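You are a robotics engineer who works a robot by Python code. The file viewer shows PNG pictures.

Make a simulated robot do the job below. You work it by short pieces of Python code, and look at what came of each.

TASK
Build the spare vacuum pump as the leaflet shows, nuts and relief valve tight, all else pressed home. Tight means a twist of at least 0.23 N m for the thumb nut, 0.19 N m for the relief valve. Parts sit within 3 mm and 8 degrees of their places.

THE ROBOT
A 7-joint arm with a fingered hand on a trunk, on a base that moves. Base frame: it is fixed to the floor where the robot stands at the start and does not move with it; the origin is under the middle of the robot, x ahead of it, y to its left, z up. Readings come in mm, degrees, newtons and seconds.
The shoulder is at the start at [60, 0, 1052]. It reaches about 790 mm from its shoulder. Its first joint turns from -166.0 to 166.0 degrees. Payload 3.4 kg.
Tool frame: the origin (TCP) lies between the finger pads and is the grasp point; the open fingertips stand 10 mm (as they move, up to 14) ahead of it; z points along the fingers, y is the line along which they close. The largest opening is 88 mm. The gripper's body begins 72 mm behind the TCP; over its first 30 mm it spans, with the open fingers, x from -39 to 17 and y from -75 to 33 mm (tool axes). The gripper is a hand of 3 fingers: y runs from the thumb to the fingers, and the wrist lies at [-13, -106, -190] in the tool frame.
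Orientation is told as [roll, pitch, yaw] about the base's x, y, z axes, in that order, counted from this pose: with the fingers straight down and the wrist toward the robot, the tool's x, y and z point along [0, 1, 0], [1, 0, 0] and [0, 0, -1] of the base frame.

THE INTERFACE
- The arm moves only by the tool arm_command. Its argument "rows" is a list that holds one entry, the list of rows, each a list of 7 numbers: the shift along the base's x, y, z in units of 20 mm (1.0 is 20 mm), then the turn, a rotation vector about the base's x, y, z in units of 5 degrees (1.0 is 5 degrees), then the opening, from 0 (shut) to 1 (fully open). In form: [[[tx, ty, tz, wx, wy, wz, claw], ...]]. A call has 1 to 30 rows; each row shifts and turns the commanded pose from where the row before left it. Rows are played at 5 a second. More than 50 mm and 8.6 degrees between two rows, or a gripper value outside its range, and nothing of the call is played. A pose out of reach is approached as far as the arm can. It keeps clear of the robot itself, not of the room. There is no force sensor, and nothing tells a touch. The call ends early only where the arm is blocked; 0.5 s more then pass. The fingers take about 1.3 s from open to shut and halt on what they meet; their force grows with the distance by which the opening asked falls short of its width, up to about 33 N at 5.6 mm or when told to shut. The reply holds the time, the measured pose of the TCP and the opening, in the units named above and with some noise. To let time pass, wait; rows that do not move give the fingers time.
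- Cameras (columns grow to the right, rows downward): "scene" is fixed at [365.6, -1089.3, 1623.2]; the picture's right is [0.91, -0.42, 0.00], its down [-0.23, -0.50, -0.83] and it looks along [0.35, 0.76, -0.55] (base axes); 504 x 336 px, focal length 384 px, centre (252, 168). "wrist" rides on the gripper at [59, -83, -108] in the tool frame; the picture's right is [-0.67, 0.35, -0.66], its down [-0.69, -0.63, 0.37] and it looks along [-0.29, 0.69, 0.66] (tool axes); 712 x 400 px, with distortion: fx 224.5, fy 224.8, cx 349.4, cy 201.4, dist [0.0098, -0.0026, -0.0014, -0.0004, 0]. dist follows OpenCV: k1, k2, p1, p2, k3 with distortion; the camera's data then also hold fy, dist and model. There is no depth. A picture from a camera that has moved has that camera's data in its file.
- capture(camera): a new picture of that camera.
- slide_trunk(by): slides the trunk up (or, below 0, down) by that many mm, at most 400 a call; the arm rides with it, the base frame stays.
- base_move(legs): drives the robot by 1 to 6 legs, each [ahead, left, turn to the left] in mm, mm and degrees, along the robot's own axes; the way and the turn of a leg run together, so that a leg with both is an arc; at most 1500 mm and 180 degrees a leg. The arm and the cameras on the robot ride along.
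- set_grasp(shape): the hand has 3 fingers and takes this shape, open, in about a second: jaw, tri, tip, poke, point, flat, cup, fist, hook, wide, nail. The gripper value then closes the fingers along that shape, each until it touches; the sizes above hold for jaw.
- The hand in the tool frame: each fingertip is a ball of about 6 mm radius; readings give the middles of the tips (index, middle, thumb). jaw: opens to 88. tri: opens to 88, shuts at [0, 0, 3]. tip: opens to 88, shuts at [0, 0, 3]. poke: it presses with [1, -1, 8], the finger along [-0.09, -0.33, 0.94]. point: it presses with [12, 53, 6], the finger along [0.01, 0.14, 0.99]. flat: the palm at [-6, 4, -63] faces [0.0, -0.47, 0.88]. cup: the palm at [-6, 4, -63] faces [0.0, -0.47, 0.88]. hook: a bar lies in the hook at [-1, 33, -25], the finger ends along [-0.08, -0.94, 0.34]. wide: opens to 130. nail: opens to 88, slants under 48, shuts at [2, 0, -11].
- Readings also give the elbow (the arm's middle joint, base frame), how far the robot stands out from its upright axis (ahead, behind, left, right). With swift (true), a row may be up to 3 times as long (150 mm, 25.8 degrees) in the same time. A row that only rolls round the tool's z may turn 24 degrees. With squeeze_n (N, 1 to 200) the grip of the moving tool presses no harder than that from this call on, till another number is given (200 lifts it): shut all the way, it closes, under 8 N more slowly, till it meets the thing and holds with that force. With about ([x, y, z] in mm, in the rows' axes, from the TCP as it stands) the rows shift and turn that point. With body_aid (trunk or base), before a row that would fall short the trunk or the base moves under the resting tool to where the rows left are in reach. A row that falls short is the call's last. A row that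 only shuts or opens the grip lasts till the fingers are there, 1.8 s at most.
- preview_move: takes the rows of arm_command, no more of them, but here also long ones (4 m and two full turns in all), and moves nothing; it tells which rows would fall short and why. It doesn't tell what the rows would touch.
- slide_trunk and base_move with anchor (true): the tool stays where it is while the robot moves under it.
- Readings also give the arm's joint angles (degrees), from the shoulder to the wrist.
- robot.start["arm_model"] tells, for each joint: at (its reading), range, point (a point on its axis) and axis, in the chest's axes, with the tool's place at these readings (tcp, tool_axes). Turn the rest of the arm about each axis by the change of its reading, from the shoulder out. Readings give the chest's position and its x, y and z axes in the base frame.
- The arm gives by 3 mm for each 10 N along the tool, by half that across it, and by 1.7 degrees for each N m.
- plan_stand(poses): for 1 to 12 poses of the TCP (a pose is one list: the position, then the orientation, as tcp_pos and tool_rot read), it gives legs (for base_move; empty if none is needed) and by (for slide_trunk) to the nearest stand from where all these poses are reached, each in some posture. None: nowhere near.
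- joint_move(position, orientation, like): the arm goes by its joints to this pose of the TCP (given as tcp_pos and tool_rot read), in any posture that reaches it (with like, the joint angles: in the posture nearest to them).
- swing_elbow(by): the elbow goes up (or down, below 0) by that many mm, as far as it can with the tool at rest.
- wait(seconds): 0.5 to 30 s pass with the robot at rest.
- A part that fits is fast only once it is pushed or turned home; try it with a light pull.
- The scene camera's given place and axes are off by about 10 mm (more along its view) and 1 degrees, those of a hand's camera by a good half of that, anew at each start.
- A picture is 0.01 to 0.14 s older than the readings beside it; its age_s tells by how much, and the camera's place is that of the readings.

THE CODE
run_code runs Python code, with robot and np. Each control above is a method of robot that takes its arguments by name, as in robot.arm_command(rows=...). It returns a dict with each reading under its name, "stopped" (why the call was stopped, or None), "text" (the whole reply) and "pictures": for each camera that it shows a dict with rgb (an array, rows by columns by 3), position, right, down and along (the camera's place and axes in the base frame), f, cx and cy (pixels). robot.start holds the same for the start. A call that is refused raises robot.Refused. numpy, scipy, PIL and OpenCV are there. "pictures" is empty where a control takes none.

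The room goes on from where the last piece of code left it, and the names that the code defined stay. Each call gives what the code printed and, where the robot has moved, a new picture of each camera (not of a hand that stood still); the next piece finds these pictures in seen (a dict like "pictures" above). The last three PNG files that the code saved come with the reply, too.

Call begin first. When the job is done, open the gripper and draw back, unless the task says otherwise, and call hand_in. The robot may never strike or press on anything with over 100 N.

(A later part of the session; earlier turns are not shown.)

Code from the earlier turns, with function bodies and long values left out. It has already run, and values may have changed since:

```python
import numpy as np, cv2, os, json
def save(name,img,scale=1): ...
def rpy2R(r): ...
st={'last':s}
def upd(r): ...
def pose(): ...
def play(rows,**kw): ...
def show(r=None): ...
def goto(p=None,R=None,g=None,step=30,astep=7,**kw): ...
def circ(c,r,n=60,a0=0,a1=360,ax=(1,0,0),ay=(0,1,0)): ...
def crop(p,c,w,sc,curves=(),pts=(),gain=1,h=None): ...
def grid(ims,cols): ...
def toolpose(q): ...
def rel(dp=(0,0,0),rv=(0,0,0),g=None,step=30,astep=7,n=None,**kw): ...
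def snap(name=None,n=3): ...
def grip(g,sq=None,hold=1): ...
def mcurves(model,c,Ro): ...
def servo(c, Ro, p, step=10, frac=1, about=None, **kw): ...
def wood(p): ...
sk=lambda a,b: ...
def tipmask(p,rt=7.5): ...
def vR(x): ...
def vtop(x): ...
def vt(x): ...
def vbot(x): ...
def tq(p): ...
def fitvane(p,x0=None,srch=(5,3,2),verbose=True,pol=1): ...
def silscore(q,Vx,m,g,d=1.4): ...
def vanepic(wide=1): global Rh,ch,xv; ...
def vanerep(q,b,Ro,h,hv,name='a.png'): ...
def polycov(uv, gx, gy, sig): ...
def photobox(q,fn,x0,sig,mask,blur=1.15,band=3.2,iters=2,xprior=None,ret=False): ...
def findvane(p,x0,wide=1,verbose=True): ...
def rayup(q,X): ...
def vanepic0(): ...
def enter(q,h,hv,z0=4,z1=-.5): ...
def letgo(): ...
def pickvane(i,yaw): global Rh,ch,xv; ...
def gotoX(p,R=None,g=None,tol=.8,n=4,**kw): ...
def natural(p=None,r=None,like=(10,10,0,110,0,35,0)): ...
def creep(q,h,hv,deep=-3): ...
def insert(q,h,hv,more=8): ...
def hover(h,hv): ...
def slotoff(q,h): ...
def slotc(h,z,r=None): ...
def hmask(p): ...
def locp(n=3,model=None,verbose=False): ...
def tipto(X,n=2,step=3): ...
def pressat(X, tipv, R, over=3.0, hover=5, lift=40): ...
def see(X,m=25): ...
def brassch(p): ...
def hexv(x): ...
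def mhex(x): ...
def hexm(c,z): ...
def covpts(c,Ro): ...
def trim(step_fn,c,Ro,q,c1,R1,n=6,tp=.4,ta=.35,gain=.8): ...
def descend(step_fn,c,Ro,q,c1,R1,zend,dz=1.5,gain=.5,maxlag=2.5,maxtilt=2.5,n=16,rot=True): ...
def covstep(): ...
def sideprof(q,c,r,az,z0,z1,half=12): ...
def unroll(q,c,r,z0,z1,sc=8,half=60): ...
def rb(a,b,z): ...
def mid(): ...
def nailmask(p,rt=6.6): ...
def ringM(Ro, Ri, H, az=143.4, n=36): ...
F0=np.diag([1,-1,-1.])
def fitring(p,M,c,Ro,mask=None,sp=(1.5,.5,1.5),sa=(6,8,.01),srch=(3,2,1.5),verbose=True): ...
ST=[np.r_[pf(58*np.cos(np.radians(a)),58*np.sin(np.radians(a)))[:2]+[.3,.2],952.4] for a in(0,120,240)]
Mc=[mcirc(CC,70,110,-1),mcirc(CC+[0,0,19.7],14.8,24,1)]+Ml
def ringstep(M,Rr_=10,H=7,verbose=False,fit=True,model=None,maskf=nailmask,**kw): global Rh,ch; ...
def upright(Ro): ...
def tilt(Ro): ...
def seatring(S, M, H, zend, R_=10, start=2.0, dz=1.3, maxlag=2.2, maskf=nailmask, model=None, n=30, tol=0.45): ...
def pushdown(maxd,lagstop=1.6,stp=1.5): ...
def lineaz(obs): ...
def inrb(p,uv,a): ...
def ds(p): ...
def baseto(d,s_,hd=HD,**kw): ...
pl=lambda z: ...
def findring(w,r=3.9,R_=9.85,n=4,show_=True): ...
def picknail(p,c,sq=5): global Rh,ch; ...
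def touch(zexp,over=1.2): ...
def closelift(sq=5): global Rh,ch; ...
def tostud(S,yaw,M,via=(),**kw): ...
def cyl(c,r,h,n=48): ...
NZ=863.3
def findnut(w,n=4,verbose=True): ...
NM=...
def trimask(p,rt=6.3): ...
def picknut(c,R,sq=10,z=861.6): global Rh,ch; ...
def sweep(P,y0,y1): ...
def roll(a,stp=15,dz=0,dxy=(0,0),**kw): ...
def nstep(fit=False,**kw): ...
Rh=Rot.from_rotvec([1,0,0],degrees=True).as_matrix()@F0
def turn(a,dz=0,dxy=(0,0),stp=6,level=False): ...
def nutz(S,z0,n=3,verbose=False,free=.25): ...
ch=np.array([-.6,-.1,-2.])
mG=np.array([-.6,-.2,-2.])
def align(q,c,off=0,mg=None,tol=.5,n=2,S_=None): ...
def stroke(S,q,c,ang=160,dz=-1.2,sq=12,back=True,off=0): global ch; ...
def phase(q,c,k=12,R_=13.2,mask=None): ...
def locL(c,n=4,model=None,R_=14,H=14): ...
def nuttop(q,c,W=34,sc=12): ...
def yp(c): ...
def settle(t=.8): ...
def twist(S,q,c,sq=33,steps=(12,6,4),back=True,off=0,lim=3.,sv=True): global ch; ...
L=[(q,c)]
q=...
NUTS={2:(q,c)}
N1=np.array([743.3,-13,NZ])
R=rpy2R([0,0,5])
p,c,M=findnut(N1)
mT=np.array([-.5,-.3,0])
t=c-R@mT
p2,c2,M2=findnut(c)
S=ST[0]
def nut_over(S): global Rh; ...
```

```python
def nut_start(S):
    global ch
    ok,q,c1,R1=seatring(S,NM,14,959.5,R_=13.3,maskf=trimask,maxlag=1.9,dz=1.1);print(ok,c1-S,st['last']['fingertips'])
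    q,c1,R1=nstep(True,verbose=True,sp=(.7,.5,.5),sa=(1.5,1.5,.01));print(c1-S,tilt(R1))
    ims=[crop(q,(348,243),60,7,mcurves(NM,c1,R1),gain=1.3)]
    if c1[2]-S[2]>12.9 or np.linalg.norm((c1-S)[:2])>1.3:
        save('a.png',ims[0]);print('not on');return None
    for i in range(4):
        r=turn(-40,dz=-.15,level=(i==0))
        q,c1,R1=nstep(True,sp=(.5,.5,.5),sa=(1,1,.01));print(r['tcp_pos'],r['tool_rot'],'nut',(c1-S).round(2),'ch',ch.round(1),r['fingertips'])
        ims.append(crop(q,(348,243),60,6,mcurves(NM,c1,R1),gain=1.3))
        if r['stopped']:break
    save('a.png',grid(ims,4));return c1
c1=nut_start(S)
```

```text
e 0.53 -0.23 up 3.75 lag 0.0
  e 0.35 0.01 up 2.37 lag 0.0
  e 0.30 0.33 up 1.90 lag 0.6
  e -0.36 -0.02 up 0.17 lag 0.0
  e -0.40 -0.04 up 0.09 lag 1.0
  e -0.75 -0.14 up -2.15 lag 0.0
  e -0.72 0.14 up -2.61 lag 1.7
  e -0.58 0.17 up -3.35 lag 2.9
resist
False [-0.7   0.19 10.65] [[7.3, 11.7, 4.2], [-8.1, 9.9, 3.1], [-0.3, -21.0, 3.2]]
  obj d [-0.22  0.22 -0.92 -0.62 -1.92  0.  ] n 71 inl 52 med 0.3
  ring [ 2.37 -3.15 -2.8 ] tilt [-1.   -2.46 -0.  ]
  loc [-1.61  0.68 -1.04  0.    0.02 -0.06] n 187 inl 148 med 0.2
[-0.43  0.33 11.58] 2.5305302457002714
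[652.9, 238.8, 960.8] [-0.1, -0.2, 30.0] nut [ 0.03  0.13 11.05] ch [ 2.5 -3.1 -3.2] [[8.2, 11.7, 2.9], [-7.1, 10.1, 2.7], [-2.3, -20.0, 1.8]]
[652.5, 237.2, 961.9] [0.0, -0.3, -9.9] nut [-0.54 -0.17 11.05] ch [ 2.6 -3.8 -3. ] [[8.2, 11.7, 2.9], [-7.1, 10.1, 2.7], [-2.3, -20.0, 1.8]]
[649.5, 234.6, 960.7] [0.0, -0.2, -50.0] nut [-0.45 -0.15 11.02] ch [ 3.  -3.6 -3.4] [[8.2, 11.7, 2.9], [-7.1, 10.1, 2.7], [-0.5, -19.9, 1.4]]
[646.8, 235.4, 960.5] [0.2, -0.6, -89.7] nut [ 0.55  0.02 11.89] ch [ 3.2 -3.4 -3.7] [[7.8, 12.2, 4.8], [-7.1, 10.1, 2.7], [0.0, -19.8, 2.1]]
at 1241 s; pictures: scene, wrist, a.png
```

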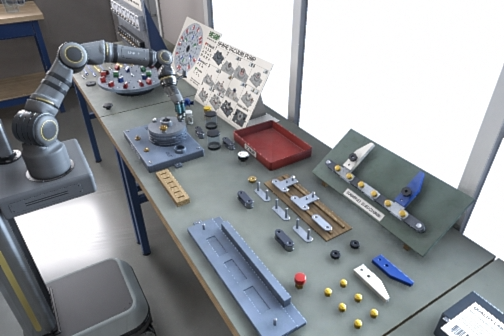

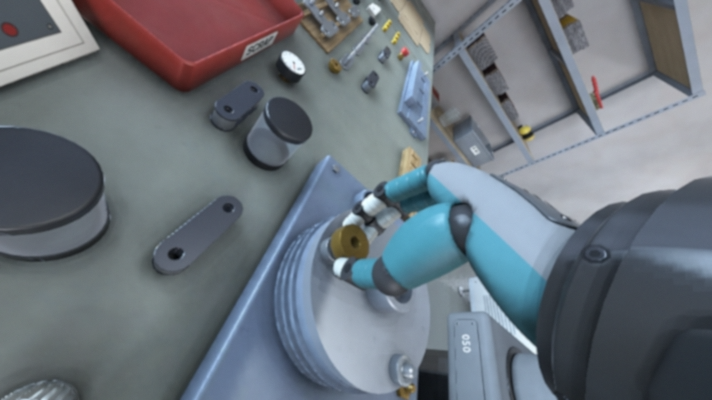

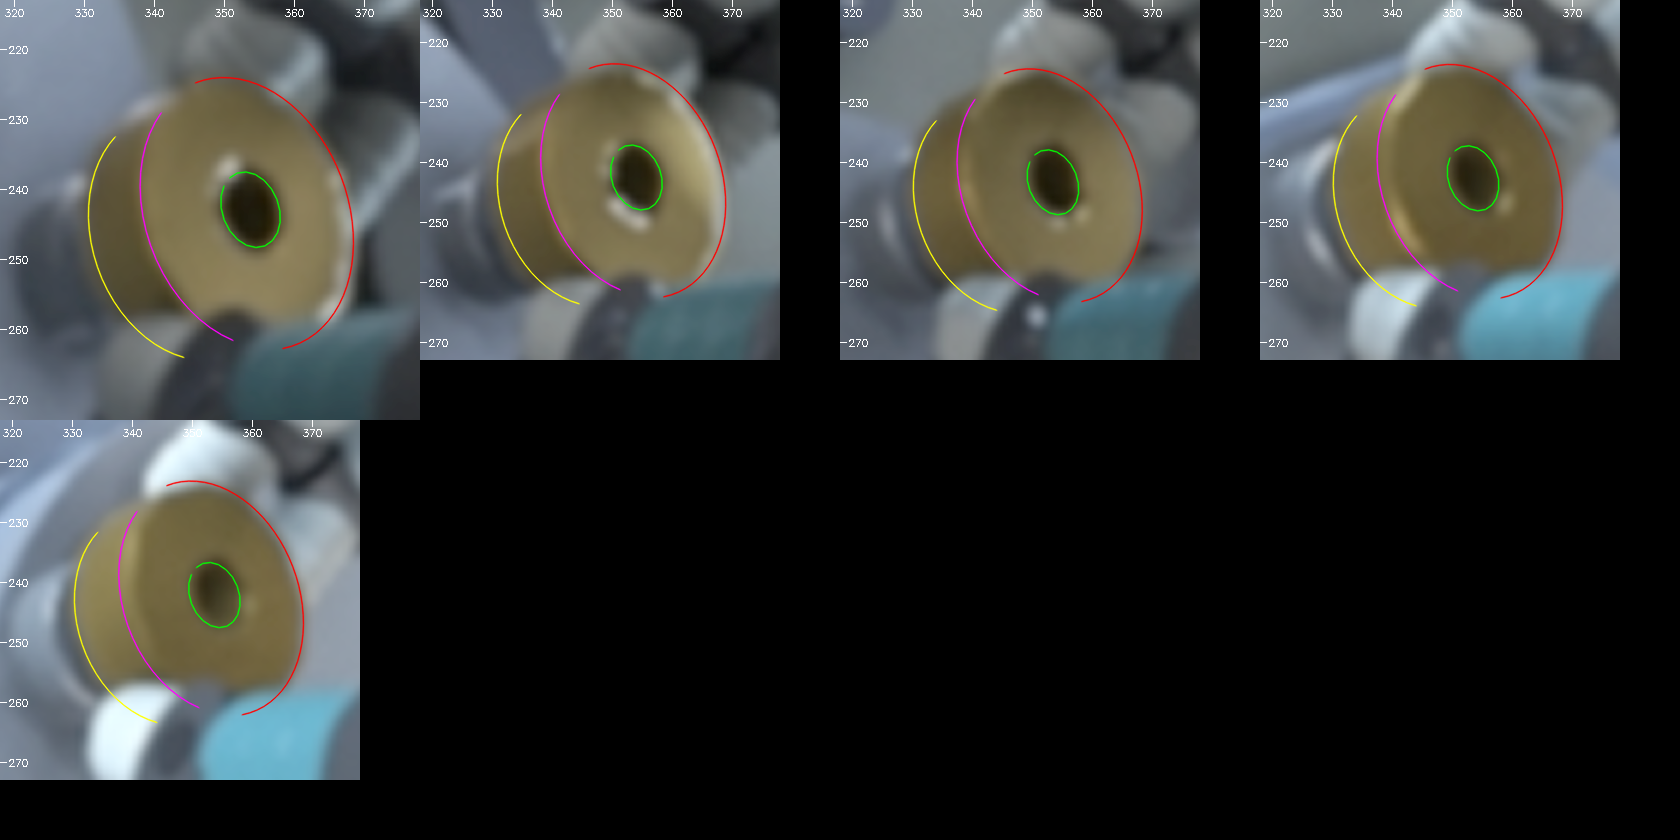

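```python
def nut_release(S,c1):
    global ch
    grip(.48,hold=1);P,Rr=pose();rel(Rr@(ch-mG)*[1,1,0]+[0,0,1.5],step=3);ch=mG.copy();st['g']=.44
    turn(160,stp=8);show()
    q,c,M=nutz(S,S[2]+11.2,verbose=True);print(c-S,toolpose(q)[0]-S);return q,c
q,c=nut_release(S,c1);ims=[crop(q,c,60,5,gain=1.3)]
for i in range(6):
    q,c,M,pe=stroke(S,q,c,dz=-.7);ims+=[crop(q,c,60,5,gain=1.3)];print('     phase',float(phase(q,c)[0]))
    if c[2]-S[2]<7.5:break
save('a.png',grid(ims,4))
```

```text
grip 42.5 [[7.3, 27.3, 3.6], [-7.4, 27.0, 3.3], [-0.6, -27.7, 1.9]] [646.2, 236.0, 958.9]
t 1249.2 tcp [647.5, 239.8, 960.8] rot [0.3, -0.3, 70.2] w 38.6 j [28.1, 32.0, 22.6, 86.3, 29.1, 55.6, -87.9] stop None
  obj d [-0.5   0.07  0.12  0.   -0.   -0.  ] n 90 inl 49 med 0.42
[-0.5   0.07 11.32] [-1.   -0.06  7.23]
e [ 0.   0.2 -0.4] end [648.9, 239.7, 962.8] [0.2, -0.1, -90.0] None [[7.5, 13.8, 2.8], [-8.5, 13.3, 3.2], [-0.5, -18.3, 1.7]] [[7.3, 14.2, 3.8], [-8.1, 15.0, 2.8], [-0.7, -16.4, 1.8]]
   t 1264.3 nut [-0.41  0.1  10.71]
     phase 4.6
e [ 0.2 -0.1  0.4] end [648.1, 238.8, 962.2] [0.2, 0.0, -90.2] None [[6.9, 14.7, 3.1], [-7.8, 14.6, 2.2], [-1.5, -18.3, 3.3]] [[6.9, 14.7, 3.1], [-6.7, 14.4, 3.9], [0.0, -16.7, 2.3]]
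   t 1278.7 nut [-0.44  0.14 10.15]
     phase 20.3
e [-0.   0.1  0.1] end [648.5, 238.9, 962.3] [0.3, -0.5, -90.0] None [[8.1, 15.1, 3.8], [-7.1, 15.2, 4.1], [-0.9, -17.3, 3.0]] [[7.9, 14.1, 3.9], [-7.9, 14.9, 2.4], [-0.1, -17.5, 3.1]]
   t 1293.1 nut [-0.42  0.16  9.51]
     phase 13.2
e [ 0.3 -0.2  0.3] end [649.0, 239.7, 960.0] [0.2, -0.5, -89.9] None [[8.8, 15.3, 2.9], [-6.6, 15.3, 3.3], [-0.2, -17.3, 2.3]] [[7.0, 14.9, 2.2], [-8.2, 15.4, 2.6], [-0.3, -17.7, 2.6]]
   t 1309.1 nut [-0.33  0.06  8.93]
     phase 12.7
e [-0.6  0.5  0. ] end [650.1, 240.6, 958.6] [0.2, -0.1, -90.3] None [[8.8, 14.8, 3.3], [-6.7, 15.1, 2.8], [-0.5, -18.0, 2.3]] [[7.3, 15.3, 2.7], [-8.1, 16.2, 3.0], [-0.2, -16.9, 2.1]]
   t 1324.0 nut [-0.43  0.07  8.61]
     phase 8.2
e [ 0.5 -0.2  0.3] end [647.8, 239.5, 959.3] [-0.1, -0.2, -90.5] None [[8.5, 15.0, 3.8], [-7.4, 14.4, 2.7], [-0.2, -17.3, 2.8]] [[8.0, 14.7, 3.4], [-7.4, 14.4, 2.7], [-0.2, -16.8, 2.1]]
   t 1339.2 nut [-0.4   0.06  7.94]
     phase 1.8
at 1339 s; pictures: scene, wrist, a.png
```

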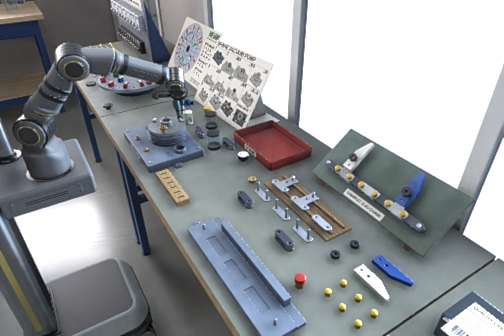

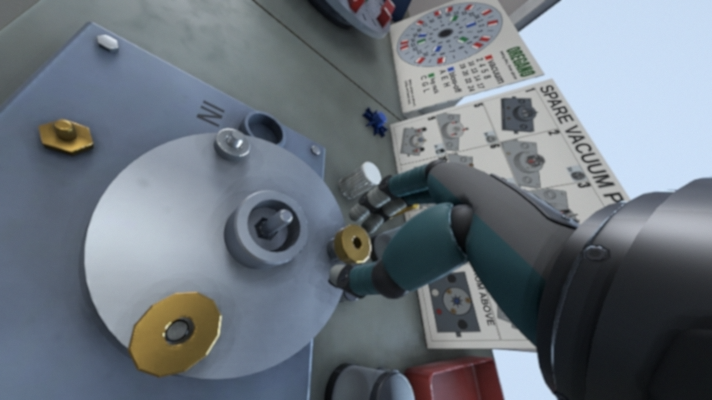

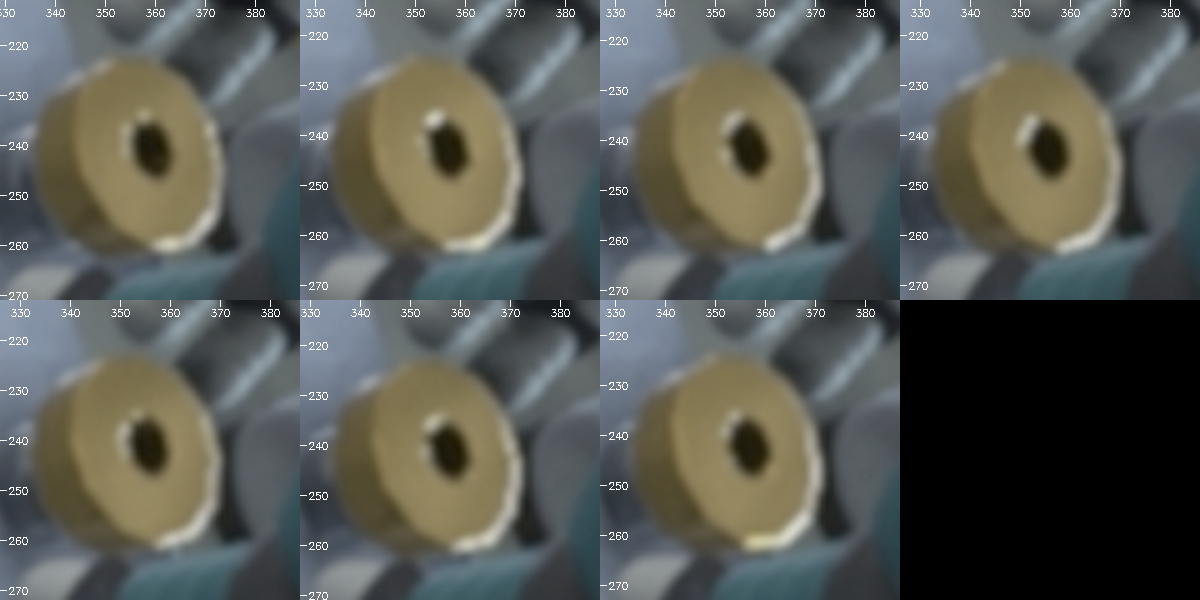

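```python
def segstroke(S,q,c,sq=18,seg=14,n=11):
    global ch
    ch=mG.copy();q=align(q,[S[0],S[1],c[2]],.5)
    st['g']=0;r=play([[0,0,0,0,0,0,0]]*2,squeeze_n=sq);tot=0;out=[];stall=False;th0=r['fingertips'][2][0]
    for i in range(n):
        r=turn(-seg,dz=-.04,stp=5);tot+=seg;a=yp(c);t=np.array(r['fingertips']);Rr=rpy2R(a[3:]);d=np.linalg.norm((a[:3]+Rr@mG-S)[:2])
        out.append('%d: d %.1f th %.1f w %.1f'%(tot,d,t[2,0],r['grip_width']))
        if t[2,0]<-2.3 or d>2.8 or r['stopped']:stall=True;break
    print(' | '.join(out))
    st['g']=.42;play([[0,0,0,0,0,0,.42]]*2);turn(tot,stp=8)
    q,c,M=nutz(S,c[2]-.3);print('   nut',(c-S).round(2),float(phase(q,c)[0]),'stall',stall)
    return q,c,stall
q,c,M,pe=stroke(S,q,c,dz=-.6)
for i in range(3):
    q,c,stall=segstroke(S,q,c)
    if stall:break
```

```text
e [ 0.5 -0.5 -0.6] end [649.2, 239.5, 958.8] [0.1, 0.2, -90.3] None [[6.9, 16.2, 2.6], [-7.3, 14.8, 2.9], [-0.2, -19.1, 1.7]] [[6.9, 13.8, 3.4], [-7.8, 14.9, 3.0], [-0.9, -17.1, 2.0]]
   t 1355.4 nut [-0.43  0.12  7.46]
14: d 0.7 th 0.9 w 17.8 | 28: d 0.4 th 1.0 w 17.8 | 42: d 0.4 th -0.2 w 17.9 | 56: d 0.3 th 0.1 w 16.7 | 70: d 0.1 th 0.4 w 17.6 | 84: d 0.5 th -0.7 w 17.7 | 98: d 0.4 th 1.3 w 17.9 | 112: d 0.3 th -0.1 w 17.8 | 126: d 0.4 th -0.1 w 17.8 | 140: d 0.6 th -1.7 w 17.8 | 154: d 0.4 th 0.6 w 17.6
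   nut [-0.35  0.02  6.8 ] 1.7 stall False
14: d 1.0 th -0.2 w 16.7 | 28: d 1.4 th -1.7 w 16.7 | 42: d 1.1 th -1.7 w 16.4 | 56: d 1.1 th -1.7 w 16.0 | 70: d 1.0 th -1.7 w 15.7 | 84: d 0.4 th -2.4 w 15.7
   nut [-0.31  0.02  6.69] 23.2 stall True
at 1393 s; pictures: scene, wrist
```

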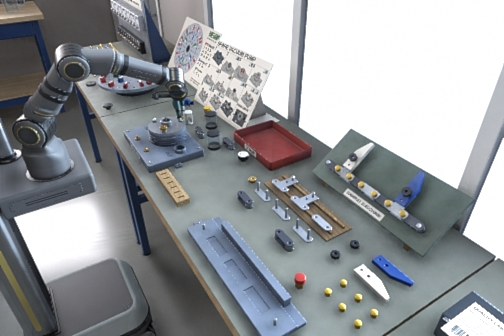

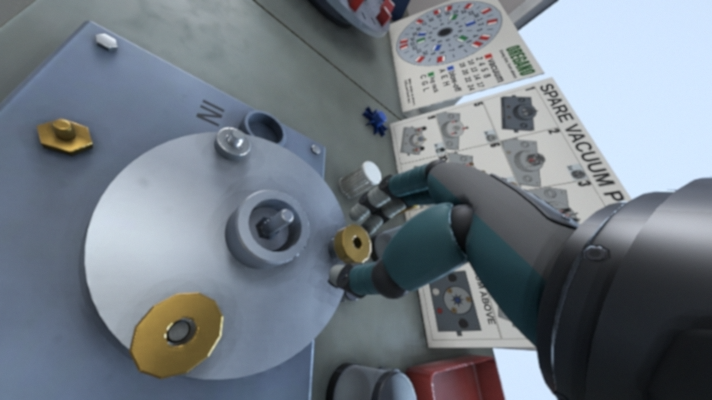

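```python
L=[(q,c)]
for i in range(4):
    q,c=twist(S,q,c,sq=26,steps=(12,7,6));L.append((q,c))
save('b.png',grid([nuttop(*a,sc=10) for a in L],5))
```

```text
12: lag 0.01 dP 1.7 th 0.1 ix 9.7 | 19: lag 0.33 dP 0.6 th -0.8 ix 7.2 | 25: lag 0.55 dP 0.8 th 0.2 ix 7.2  give 0.51 -> 0.30 Nm [ 0.01 -0.64 -0.04]
   nut [-0.36  0.13  6.61] 15.2
12: lag -0.34 dP 1.6 th -3.3 ix 10.5 | 19: lag -0.30 dP 4.2 th -1.4 ix 9.1  give -0.18 -> -0.10 Nm [ 3.6  -2.8  -0.53]
   nut [-0.3  -0.01  6.68] 12.3
12: lag -0.07 dP 0.1 th -3.4 ix 7.2 | 19: lag 0.09 dP 0.5 th -1.8 ix 7.2 | 25: lag 0.38 dP 0.9 th -0.7 ix 7.2  give 0.66 -> 0.39 Nm [-0.07 -1.03 -0.03]
   nut [-0.33  0.06  6.5 ] 24.8
12: lag 0.04 dP 1.4 th -2.8 ix 7.0 | 19: lag 0.39 dP 2.1 th -3.8 ix 5.4 | 25: lag -0.17 dP 1.1 th -2.0 ix 7.9  give 0.17 -> 0.10 Nm [ 0.25 -0.35  0.37]
   nut [-0.37  0.1   6.64] 16.9
at 1441 s; pictures: scene, wrist, b.png
```

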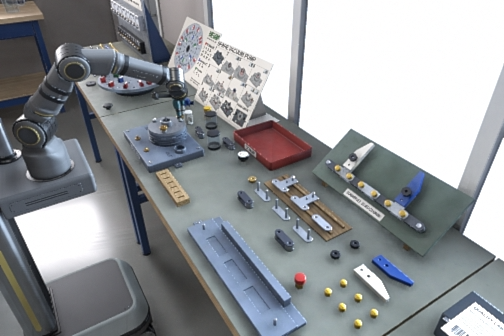

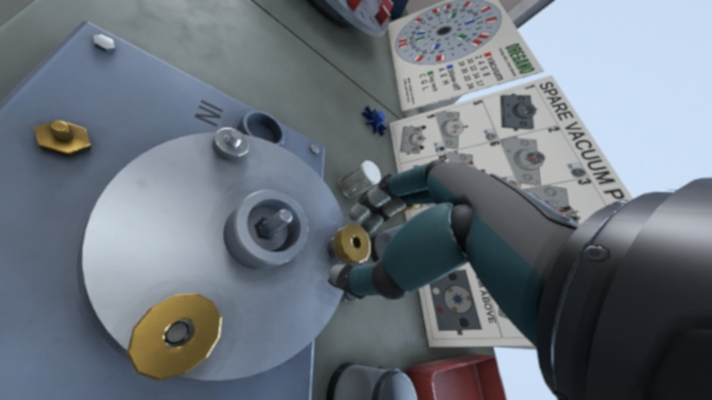

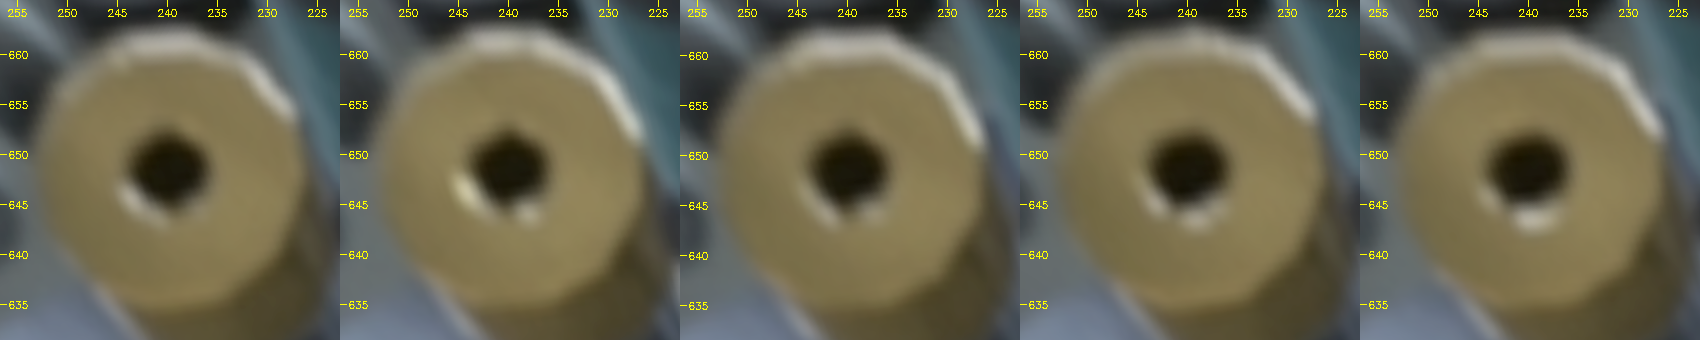

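```python
L=[(q,c)]
for i in range(3):
    q,c=twist(S,q,c,sq=23,steps=(13,7,6));L.append((q,c))
save('b.png',grid([nuttop(*a,sc=10) for a in L],5))
```

```text
13: lag 0.14 dP 0.6 th -1.4 ix 7.4 | 20: lag 0.18 dP 1.0 th -2.8 ix 7.4 | 26: lag 0.71 dP 1.7 th -2.8 ix 6.6  give 0.71 -> 0.42 Nm [-1.24  0.79 -0.28]
   nut [-0.39  0.1   6.66] 14.3
13: lag 0.49 dP 0.5 th 3.5 ix 7.7 | 20: lag 0.29 dP 1.2 th 2.0 ix 9.9 | 26: lag 0.59 dP 1.4 th 1.5 ix 9.9  give 0.37 -> 0.22 Nm [-1.03  0.06 -0.6 ]
   nut [-0.34  0.06  6.61] 14.4
13: lag 0.25 dP 0.7 th -1.7 ix 8.0 | 20: lag 0.46 dP 0.5 th -0.4 ix 8.0 | 26: lag 0.44 dP 0.7 th -1.1 ix 8.2  give 0.44 -> 0.26 Nm [-0.47  0.92  0.17]
   nut [-0.37  0.07  6.66] 13.1
at 1477 s; pictures: scene, wrist, b.png
```

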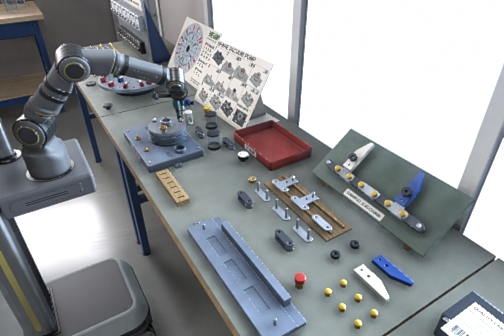

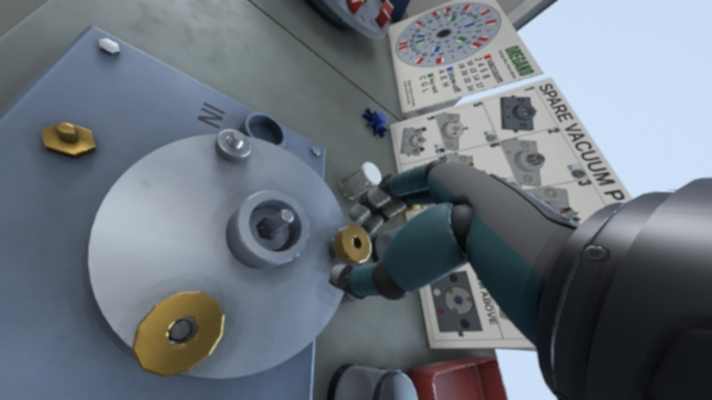

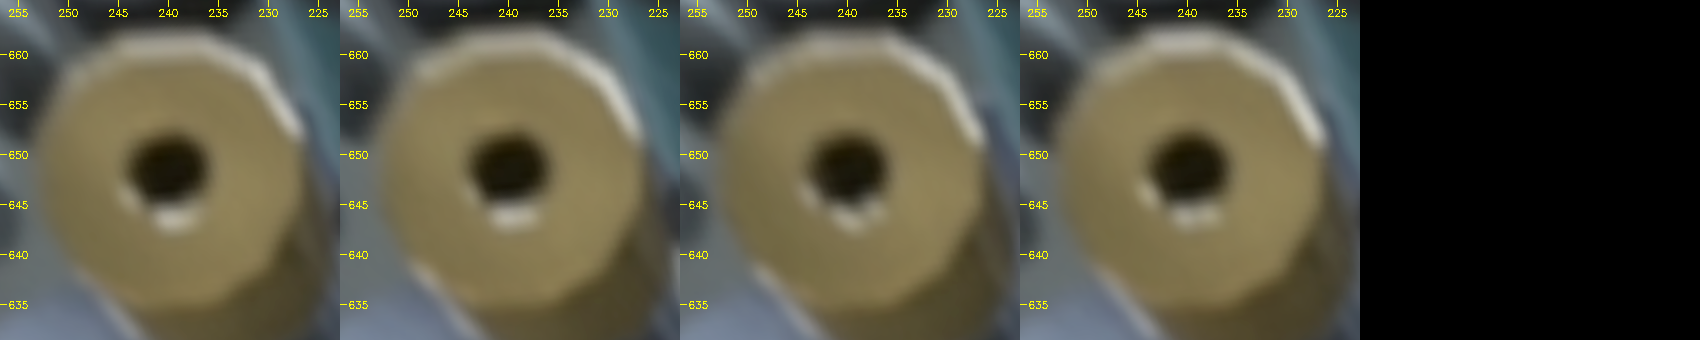

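```python
NUTS[0]=(q,c)
show(rel([0,0,15],step=5));show(rel([0,0,50],step=20))
grip(.45,sq=12)
show(goto([620,180,1030],[0,0,10],step=30))
baseto(-300,90)
natural([740,-120,990],[0,0,0])
N2=np.array([786.8,-131.4,NZ]);R=rpy2R([0,0,0]);t=N2-R@mT;t[2]=905
show(gotoX(t,R,step=25));settle()
p,c,M=findnut(N2);print(c)
save('a.png',crop(p,c,70,8,mcurves(M,c,np.eye(3)),gain=1.3),1)
```

```text
t 1478.3 tcp [647.5, 241.6, 972.4] rot [0.2, 0.0, 69.5] w 37.0 j [31.7, 31.6, 27.7, 85.7, 25.3, 56.0, -84.0] stop None
t 1479.4 tcp [647.9, 239.3, 1024.3] rot [0.2, 0.0, 69.5] w 37.0 j [31.2, 28.4, 27.6, 80.3, 24.7, 63.1, -79.5] stop None
grip 39.2 [[7.6, 25.6, 2.8], [-6.8, 25.8, 3.8], [-1.3, -26.4, 1.7]] [647.6, 239.2, 1024.3]
t 1482.4 tcp [620.1, 182.9, 1030.4] rot [0.2, -0.3, 10.1] w 39.4 j [27.2, 3.2, 17.5, 109.9, 13.8, 31.5, -22.7] stop None
base [148.9, -95.5, 7.0] d,s [-305.38   83.3 ] t 1484.5 stop None chest 1049.6
t 1486.7 tcp [739.9, -120.2, 990.4] rot [-0.1, -0.2, -0.1] w 39.4 j [19.2, 22.6, 6.9, 92.3, 2.6, 28.2, -8.3] stop None
t 1490.6 tcp [786.6, -130.5, 905.0] rot [-0.2, -0.3, -0.2] w 39.4 j [18.4, 40.0, 6.1, 81.9, 1.8, 21.2, -9.2] stop None
  obj d [ 0.09  0.28  0.   -0.   -0.   -0.  ] n 76 inl 54 med 0.33
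[ 786.93 -131.65  863.3 ]
at 1491 s; pictures: scene, wrist, a.png
```

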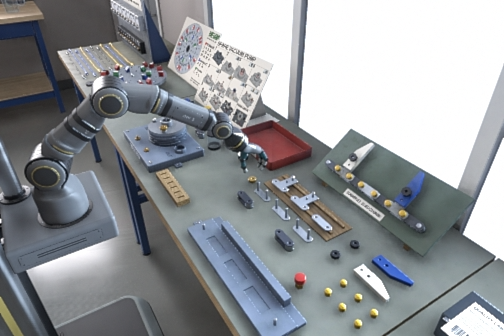

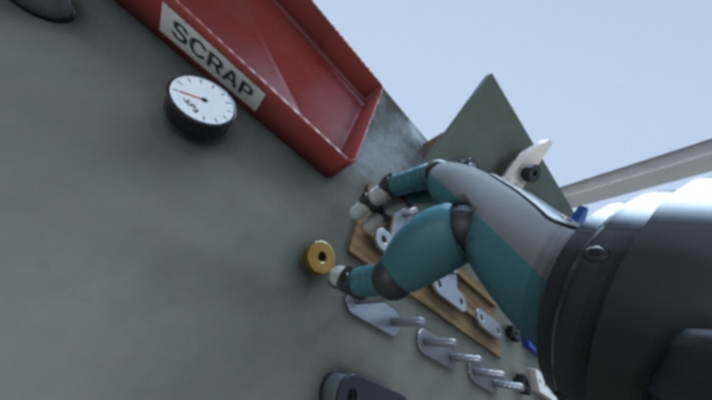

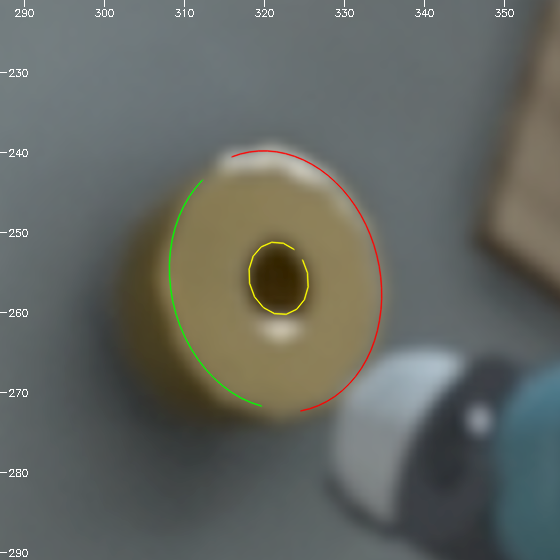

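```python
def picknut(c,R,sq=10,z=861.6):
    global ch,Rh
    t=c-R@mT;t[2]=z+10;gotoX(t,R,step=8,n=2);t[2]=z+1;gotoX(t,R,step=3,n=1);settle(.5)
    for i in range(3):
        p0,c,M=findnut(c,n=3,verbose=False);P,Rr=toolpose(p0);e=Rr.T@(c-P);print('nut in tool',e)
        if np.linalg.norm((e-mT)[:2])<.8 and abs(P[2]-z)<.8:break
        d=c-Rr@mT-P;d[2]=z-P[2];rel(d*.8,step=3);settle(.5)
    grip(0,6,hold=1);grip(0,sq,hold=1);z=pose()[0][2]
    rel([0,0,24],step=8);settle(.6);print(st['last']['fingertips'],st['last']['grip_width'])
    p=snap(n=4);ch,Rh=fitring(p,NM,[-.2,-.7,z-NZ],F0,mask=trimask(p),sp=(1.5,1.2,.4),sa=(2,2,.01))
    save('a.png',grid([crop(p0,(352,242),60,10,gain=1.3),crop(tq(p),(352,242),60,10,mcurves(NM,ch,Rh),gain=1.3)],2))
picknut(c,R)
```

```text
nut in tool [-0.69  0.72 -0.11]
nut in tool [ 0.14 -1.12 -2.45]
nut in tool [-0.48 -0.12 -1.82]
grip 20.9 [[7.1, 14.1, 3.7], [-7.2, 14.7, 2.6], [-1.0, -19.6, 2.1]] [786.4, -130.9, 861.4]
grip 19.0 [[7.1, 14.1, 3.7], [-7.0, 14.1, 4.2], [0.2, -17.8, 2.1]] [786.5, -130.9, 861.5]
[[7.1, 14.1, 3.7], [-7.0, 14.1, 4.2], [0.2, -17.8, 2.1]] 18.1
  obj d [ 0.13  0.23 -0.42 -2.15 -0.3  -0.  ] n 66 inl 51 med 0.29
  ring [-0.07 -0.47 -2.22] tilt [-2.15 -0.3  -0.  ]
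at 1502 s; pictures: scene, wrist, a.png
```

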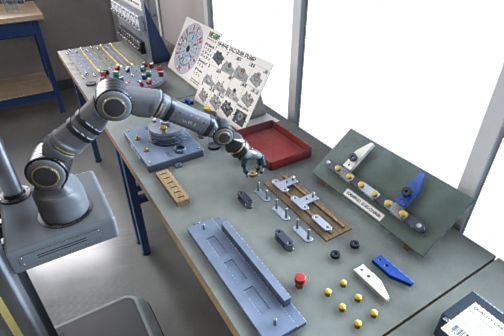

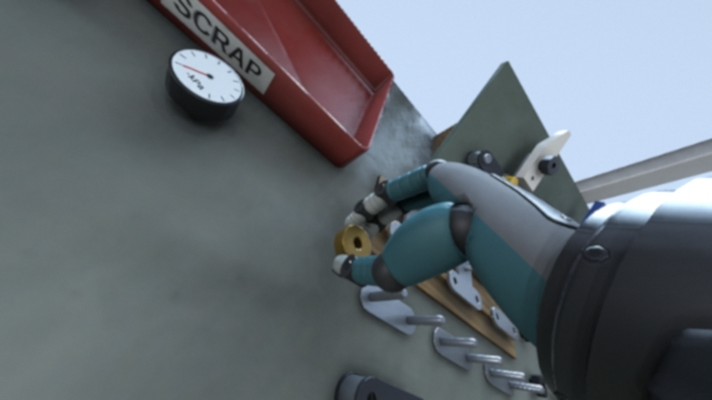

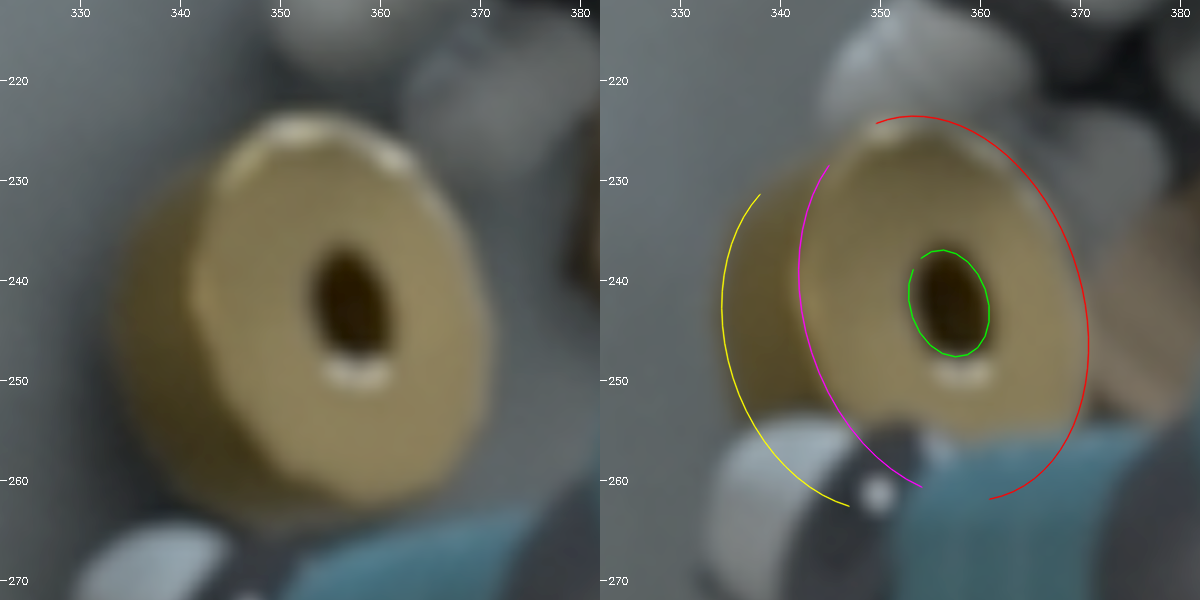

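```python
show(goto([770,-130,960],step=25))
show(goto([600,-30,1030],[0,0,8],step=25))
baseto(-305,350)
S=ST[1]
natural([S[0],S[1],1015],[0,0,10])
nut_over(S)
```

```text
t 1503.4 tcp [769.2, -128.4, 960.4] rot [0.1, 0.1, -0.2] w 17.8 j [18.9, 31.2, 6.4, 85.0, 2.3, 27.3, -8.9] stop None
t 1506.5 tcp [600.9, -30.6, 1028.9] rot [-0.4, -0.3, 8.2] w 17.8 j [14.7, -9.3, 12.0, 122.9, 7.4, 29.2, -8.5] stop None
base [113.8, 168.4, 7.1] d,s [-305.96  349.52] t 1508.5 stop None chest 1050.4
t 1509.8 tcp [556.5, 277.4, 1015.2] rot [-0.2, 0.2, 9.9] w 18.3 j [-2.0, -8.2, 4.4, 124.5, -4.2, 27.0, 7.1] stop None
t 1512.1 tcp [555.5, 279.6, 990.2] rot [0.4, -0.1, 70.1] w 17.2 j [-6.4, 8.6, -15.1, 111.1, 46.1, 57.0, -95.9] stop None
  obj d [-0.64  0.25 -0.25 -0.37  0.24  0.  ] n 73 inl 48 med 0.24
  ring [-0.7  -0.21 -2.47] tilt [-0.37  0.24  0.  ]
  loc [-0.4  -0.33 -0.67 -0.01  0.03  0.01] n 148 inl 117 med 0.16
[-0.62  0.2  39.2 ] 0.8482026105138468
  obj d [ 1.76 -0.26  0.03 -0.11 -0.32 -0.  ] n 61 inl 49 med 0.3
  ring [ 1.05 -0.47 -2.44] tilt [-0.11 -0.32 -0.  ]
  loc [-0.8  -0.31  0.56 -0.01  0.    0.02] n 144 inl 114 med 0.21
[-1.24 -0.94 19.63] 0.4418202304385019
t 1515.0 tcp [556.6, 277.8, 969.0] rot [-0.1, -0.1, 70.1] w 17.2 j [-5.9, 10.4, -14.8, 112.8, 48.3, 54.6, -99.5] stop None
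at 1515 s; pictures: scene, wrist, b.png
```

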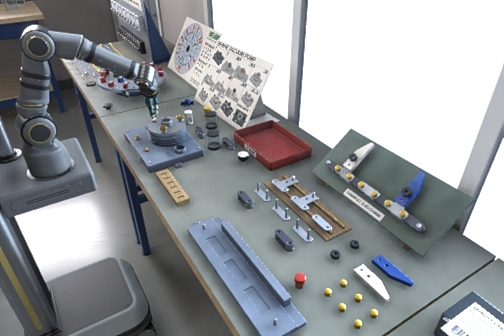

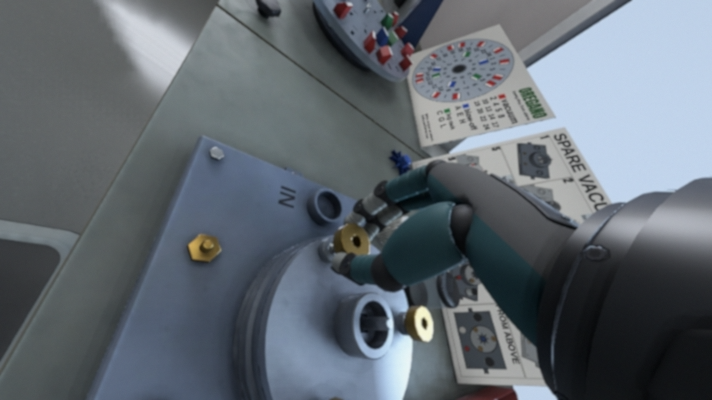

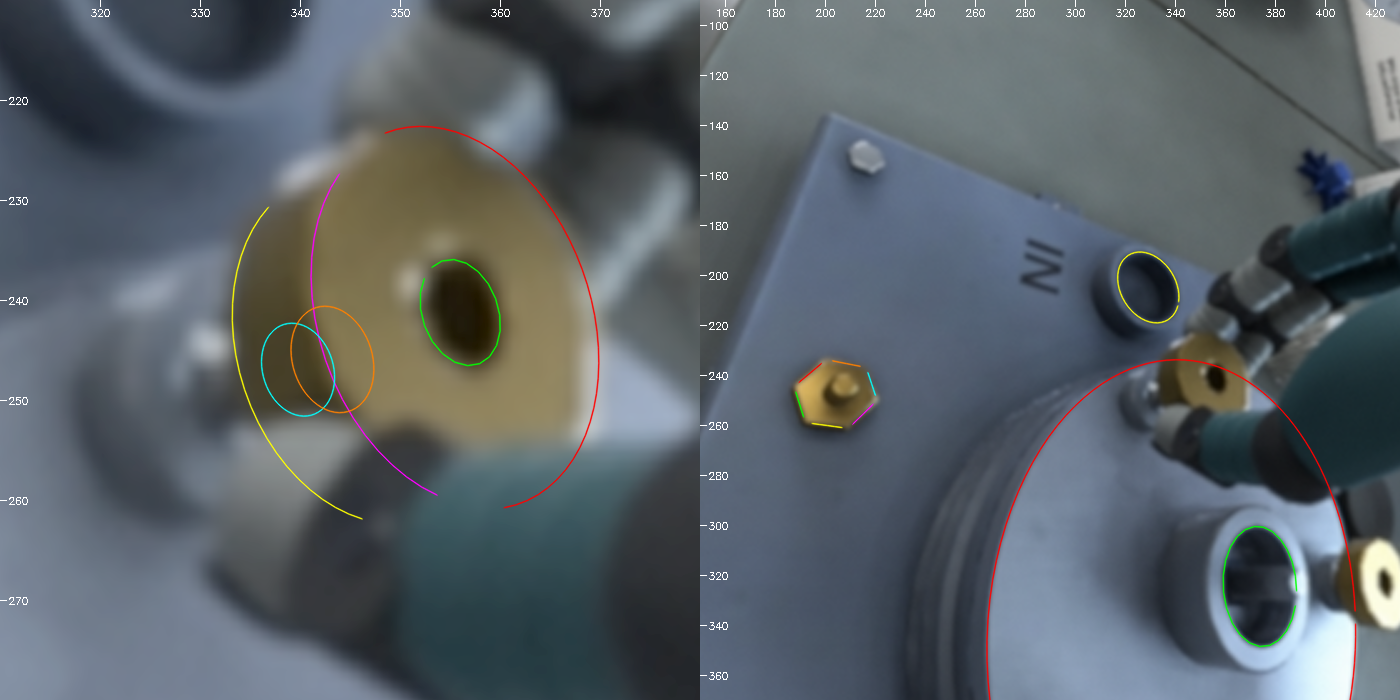

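```python
q,c1,R1=nstep(True,verbose=True,sp=(1,.5,.2),sa=(.3,.3,.01))
c1=nut_start(S)
```

```text
obj d [ 0.06 -0.07 -0.06 -0.02 -0.11  0.  ] n 62 inl 48 med 0.29
  ring [ 1.12 -0.54 -2.5 ] tilt [-0.13 -0.43 -0.  ]
  loc [-0.8  -0.32  0.57 -0.01  0.    0.02] n 143 inl 114 med 0.2
  e -0.56 0.82 up 3.31 lag 0.0
  e -0.46 0.19 up 2.77 lag 0.6
  e 0.36 0.41 up 2.27 lag 0.0
  e 0.40 0.37 up 2.21 lag 0.0
  e 0.39 0.36 up 2.22 lag 0.0
  e 0.40 0.37 up 2.18 lag 0.0
  e -0.35 0.06 up 1.84 lag 0.0
  e -0.02 0.01 up 1.52 lag 0.8
  e 0.03 -0.36 up -0.03 lag 0.2
  e -0.16 0.06 up -0.13 lag 1.2
  e 0.23 0.01 up -0.52 lag 1.7
  e 0.14 0.07 up -0.76 lag 2.3
resist
False [ 0.01  0.05 13.24] [[7.4, 14.4, 3.2], [-8.0, 14.0, 2.6], [0.2, -18.2, 2.5]]
  obj d [-2.15 -0.29 -0.85 -0.08  1.36  0.  ] n 63 inl 44 med 0.36
  ring [-1.03 -0.82 -3.35] tilt [-0.21  0.93  0.  ]
  loc [-0.56  0.6  -1.1   0.01  0.04  0.03] n 142 inl 117 med 0.21
[ 1.92 -0.95 14.09] 0.9189408759665265
not on
at 1522 s; pictures: scene, wrist, a.png
```

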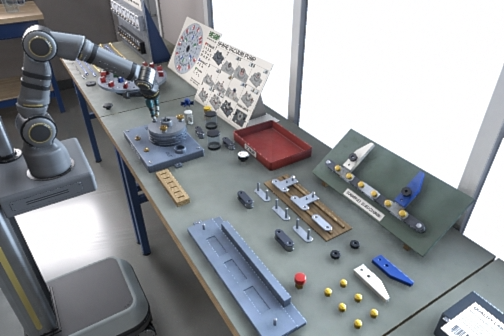

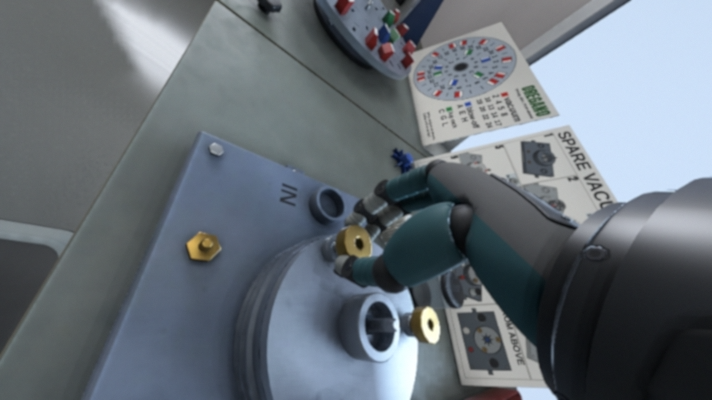

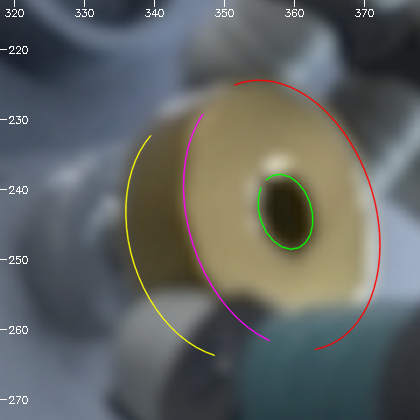

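```python
def seat2(S,stp,H,zend,start=1.5,dz=1.1,maxlag=1.9,n=30,tol=.5):
    q,c1,R1=stp();lag=0;zp=None
    for i in range(n):
        q,c1,R1=stp();bot=c1-R1[:,2]*H;e=S-bot
        if zp is not None:lag=max(0,lag*.85+(bot[2]-zp-d[2])) if e[2]>-1.2 else 0
        print('  e %.2f %.2f up %.2f lag %.1f'%(-e[0],-e[1],-e[2],lag),ch)
        if c1[2]<zend:return True,q,c1,R1
        if lag>maxlag:print('resist');return False,q,c1,R1
        up=-e[2];good=np.linalg.norm(e[:2])<tol
        d=np.r_[e[:2]*(.65 if up>-2 else .25),-(dz if up>-2 else 1.5*dz) if (good or up>start+1 or up<-.5) else 0];zp=bot[2]
        play([[*(d/20),0,0,0,st['g']],[0,0,0,0,0,0,st['g']],[0,0,0,0,0,0,st['g']]])
    return False,q,c1,R1
rel([0,0,5],step=2);settle()
q,c1,R1=nstep(True,verbose=True,sp=(1,.6,.4),sa=(.5,.5,.01));print(c1-S)
z_h=ch[2]
def stp():
    global Rh
    Rh=F0.copy();ch[2]=z_h
    return nstep(True,sp=(1,.7,.1),sa=(.2,.2,.01))
ok,q,c1,R1=seat2(S,stp,14,959.5)
q,c1,R1=nstep(True,verbose=True,sp=(.7,.5,.5),sa=(1.5,1.5,.01));print(c1-S,tilt(R1))
save('a.png',crop(q,(348,243),60,7,mcurves(NM,c1,R1),gain=1.3))
```

```text
obj d [ 1.2  -0.76 -0.   -0.32 -0.16  0.  ] n 68 inl 50 med 0.22
  ring [ 0.18 -1.58 -3.35] tilt [-0.53  0.77 -0.  ]
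  loc [-0.83  0.58 -0.91  0.02  0.04  0.02] n 143 inl 110 med 0.22
[ 0.25 -1.81 17.15]
  e 0.24 -1.77 up 3.17 lag 0.0 [ 0.21 -1.59 -3.38]
  e -0.22 0.07 up 2.34 lag 0.0 [ 0.52 -1.36 -3.37]
  e 0.28 0.33 up 1.03 lag 0.0 [ 0.55 -1.27 -3.37]
  e -0.36 -0.11 up -0.34 lag 0.0 [ 0.64 -1.33 -3.37]
  e -0.35 -0.13 up -0.64 lag 0.8 [ 0.9  -1.33 -3.37]
  e -1.04 -0.20 up -1.68 lag 0.7 [ 1.39 -1.47 -3.36]
  e -0.82 0.06 up -2.01 lag 1.4 [ 1.3  -1.47 -3.36]
  e -0.29 0.16 up -2.72 lag 2.1 [ 0.57 -1.66 -3.37]
resist
  obj d [ 0.03 -0.14 -0.37 -0.73 -1.4  -0.  ] n 68 inl 49 med 0.28
  ring [ 0.6  -1.79 -3.73] tilt [-0.75 -1.43  0.  ]
  loc [-1.   -0.17 -0.25 -0.    0.02  0.01] n 140 inl 110 med 0.19
[-0.41 -0.   11.62] 1.793198210558952
at 1529 s; pictures: scene, wrist, a.png
```

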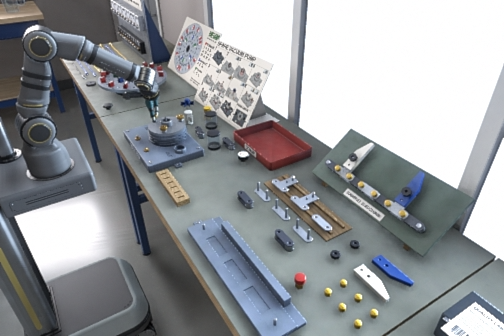

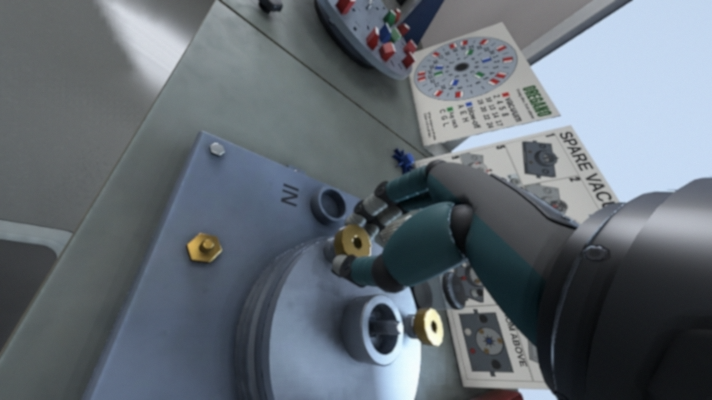

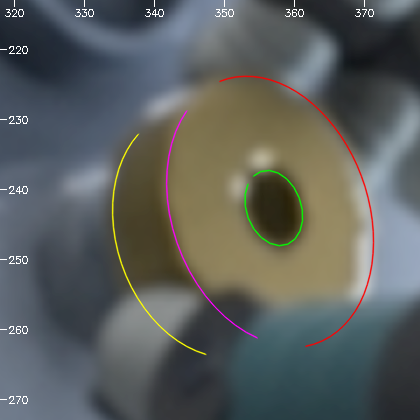

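```python
for i in range(4):
    r=turn(-40,dz=-.15,level=(i==0))
    q,c1,R1=nstep(True,sp=(.5,.5,.5),sa=(1,1,.01));print(r['tcp_pos'],r['tool_rot'],'nut',(c1-S).round(2),'ch',ch.round(1),r['fingertips'])
q,c=nut_release(S,c1);ims=[crop(q,c,60,5,gain=1.3)]
for i in range(7):
    q,c,M,pe=stroke(S,q,c,dz=-.7);ims+=[crop(q,c,60,5,gain=1.3)]
    if c[2]-S[2]<7.8:break
save('a.png',grid(ims,4))
```

```text
[557.0, 278.7, 960.9] [-0.1, 0.0, 30.5] nut [-0.53  0.07 12.19] ch [ 0.5 -1.8 -4.2] [[7.1, 13.8, 3.9], [-7.5, 13.4, 3.2], [0.4, -18.6, 2.1]]
[558.5, 277.5, 960.8] [0.0, 0.3, -9.5] nut [-0.71  0.31 11.79] ch [ 0.5 -2.3 -4.3] [[7.7, 13.1, 2.5], [-7.7, 13.3, 2.8], [0.4, -18.6, 2.1]]
[557.0, 277.8, 959.4] [-0.1, 0.2, -49.5] nut [-0.25  1.   11.82] ch [ 0.5 -2.1 -4.5] [[6.9, 13.8, 3.1], [-7.7, 13.3, 2.8], [0.3, -18.6, 1.7]]
[557.0, 276.3, 960.5] [-0.1, 0.0, -89.4] nut [ 0.5   0.59 11.83] ch [ 0.5 -1.7 -4.8] [[6.9, 13.8, 3.1], [-8.1, 13.5, 3.4], [0.3, -18.6, 1.7]]
grip 40.6 [[7.2, 26.6, 4.6], [-8.0, 26.8, 3.7], [-0.9, -28.1, 2.9]] [557.3, 276.9, 958.1]
t 1542.9 tcp [556.8, 277.8, 959.6] rot [-0.4, 0.2, 70.4] w 38.3 j [-11.7, 11.9, -21.1, 113.5, 50.7, 54.3, -102.4] stop None
  obj d [-0.34  0.15 -0.4   0.   -0.   -0.  ] n 89 inl 57 med 0.38
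[-0.34  0.15 10.8 ] [ 0.43 -1.01  7.28]
e [0.2 0.5 0. ] end [557.7, 277.2, 962.1] [0.2, -0.2, -89.9] None [[7.6, 12.3, 4.4], [-7.7, 14.1, 2.6], [1.0, -17.8, 1.6]] [[8.4, 12.9, 2.6], [-6.9, 14.2, 4.1], [0.1, -17.0, 2.3]]
   t 1557.5 nut [-0.21  0.26  9.84]
e [ 0.2 -0.4  0.2] end [556.0, 278.2, 960.9] [0.0, -0.6, -89.6] None [[7.6, 14.6, 3.0], [-7.9, 13.6, 2.9], [-0.2, -17.7, 2.6]] [[7.8, 13.5, 2.7], [-6.9, 14.3, 4.3], [0.5, -17.0, 3.2]]
   t 1573.0 nut [-0.22  0.27  9.37]
e [-0.5  0.1 -0.4] end [557.5, 277.9, 960.2] [0.2, 0.0, -89.7] None [[7.8, 14.8, 3.8], [-7.1, 15.9, 3.1], [0.6, -16.7, 3.5]] [[6.5, 14.1, 2.6], [-7.6, 15.2, 2.9], [0.6, -16.7, 3.5]]
   t 1587.7 nut [-0.22  0.17  9.04]
e [-0.2  0.2  0. ] end [557.3, 278.3, 960.6] [0.2, -0.2, -89.9] None [[8.4, 13.4, 4.4], [-7.0, 14.8, 3.3], [-0.4, -17.8, 2.5]] [[7.8, 13.0, 4.1], [-7.0, 14.8, 3.3], [-0.4, -17.5, 1.6]]
   t 1601.5 nut [-0.25  0.19  8.49]
e [-0.6  0.1 -0.5] end [555.2, 277.2, 958.2] [0.5, 0.0, -90.1] None [[7.2, 15.5, 2.7], [-7.2, 14.6, 3.6], [-0.4, -17.3, 1.7]] [[7.2, 15.5, 2.7], [-8.2, 13.9, 2.7], [0.8, -16.7, 3.2]]
   t 1616.0 nut [-0.24  0.29  7.67]
at 1616 s; pictures: scene, wrist, a.png
```

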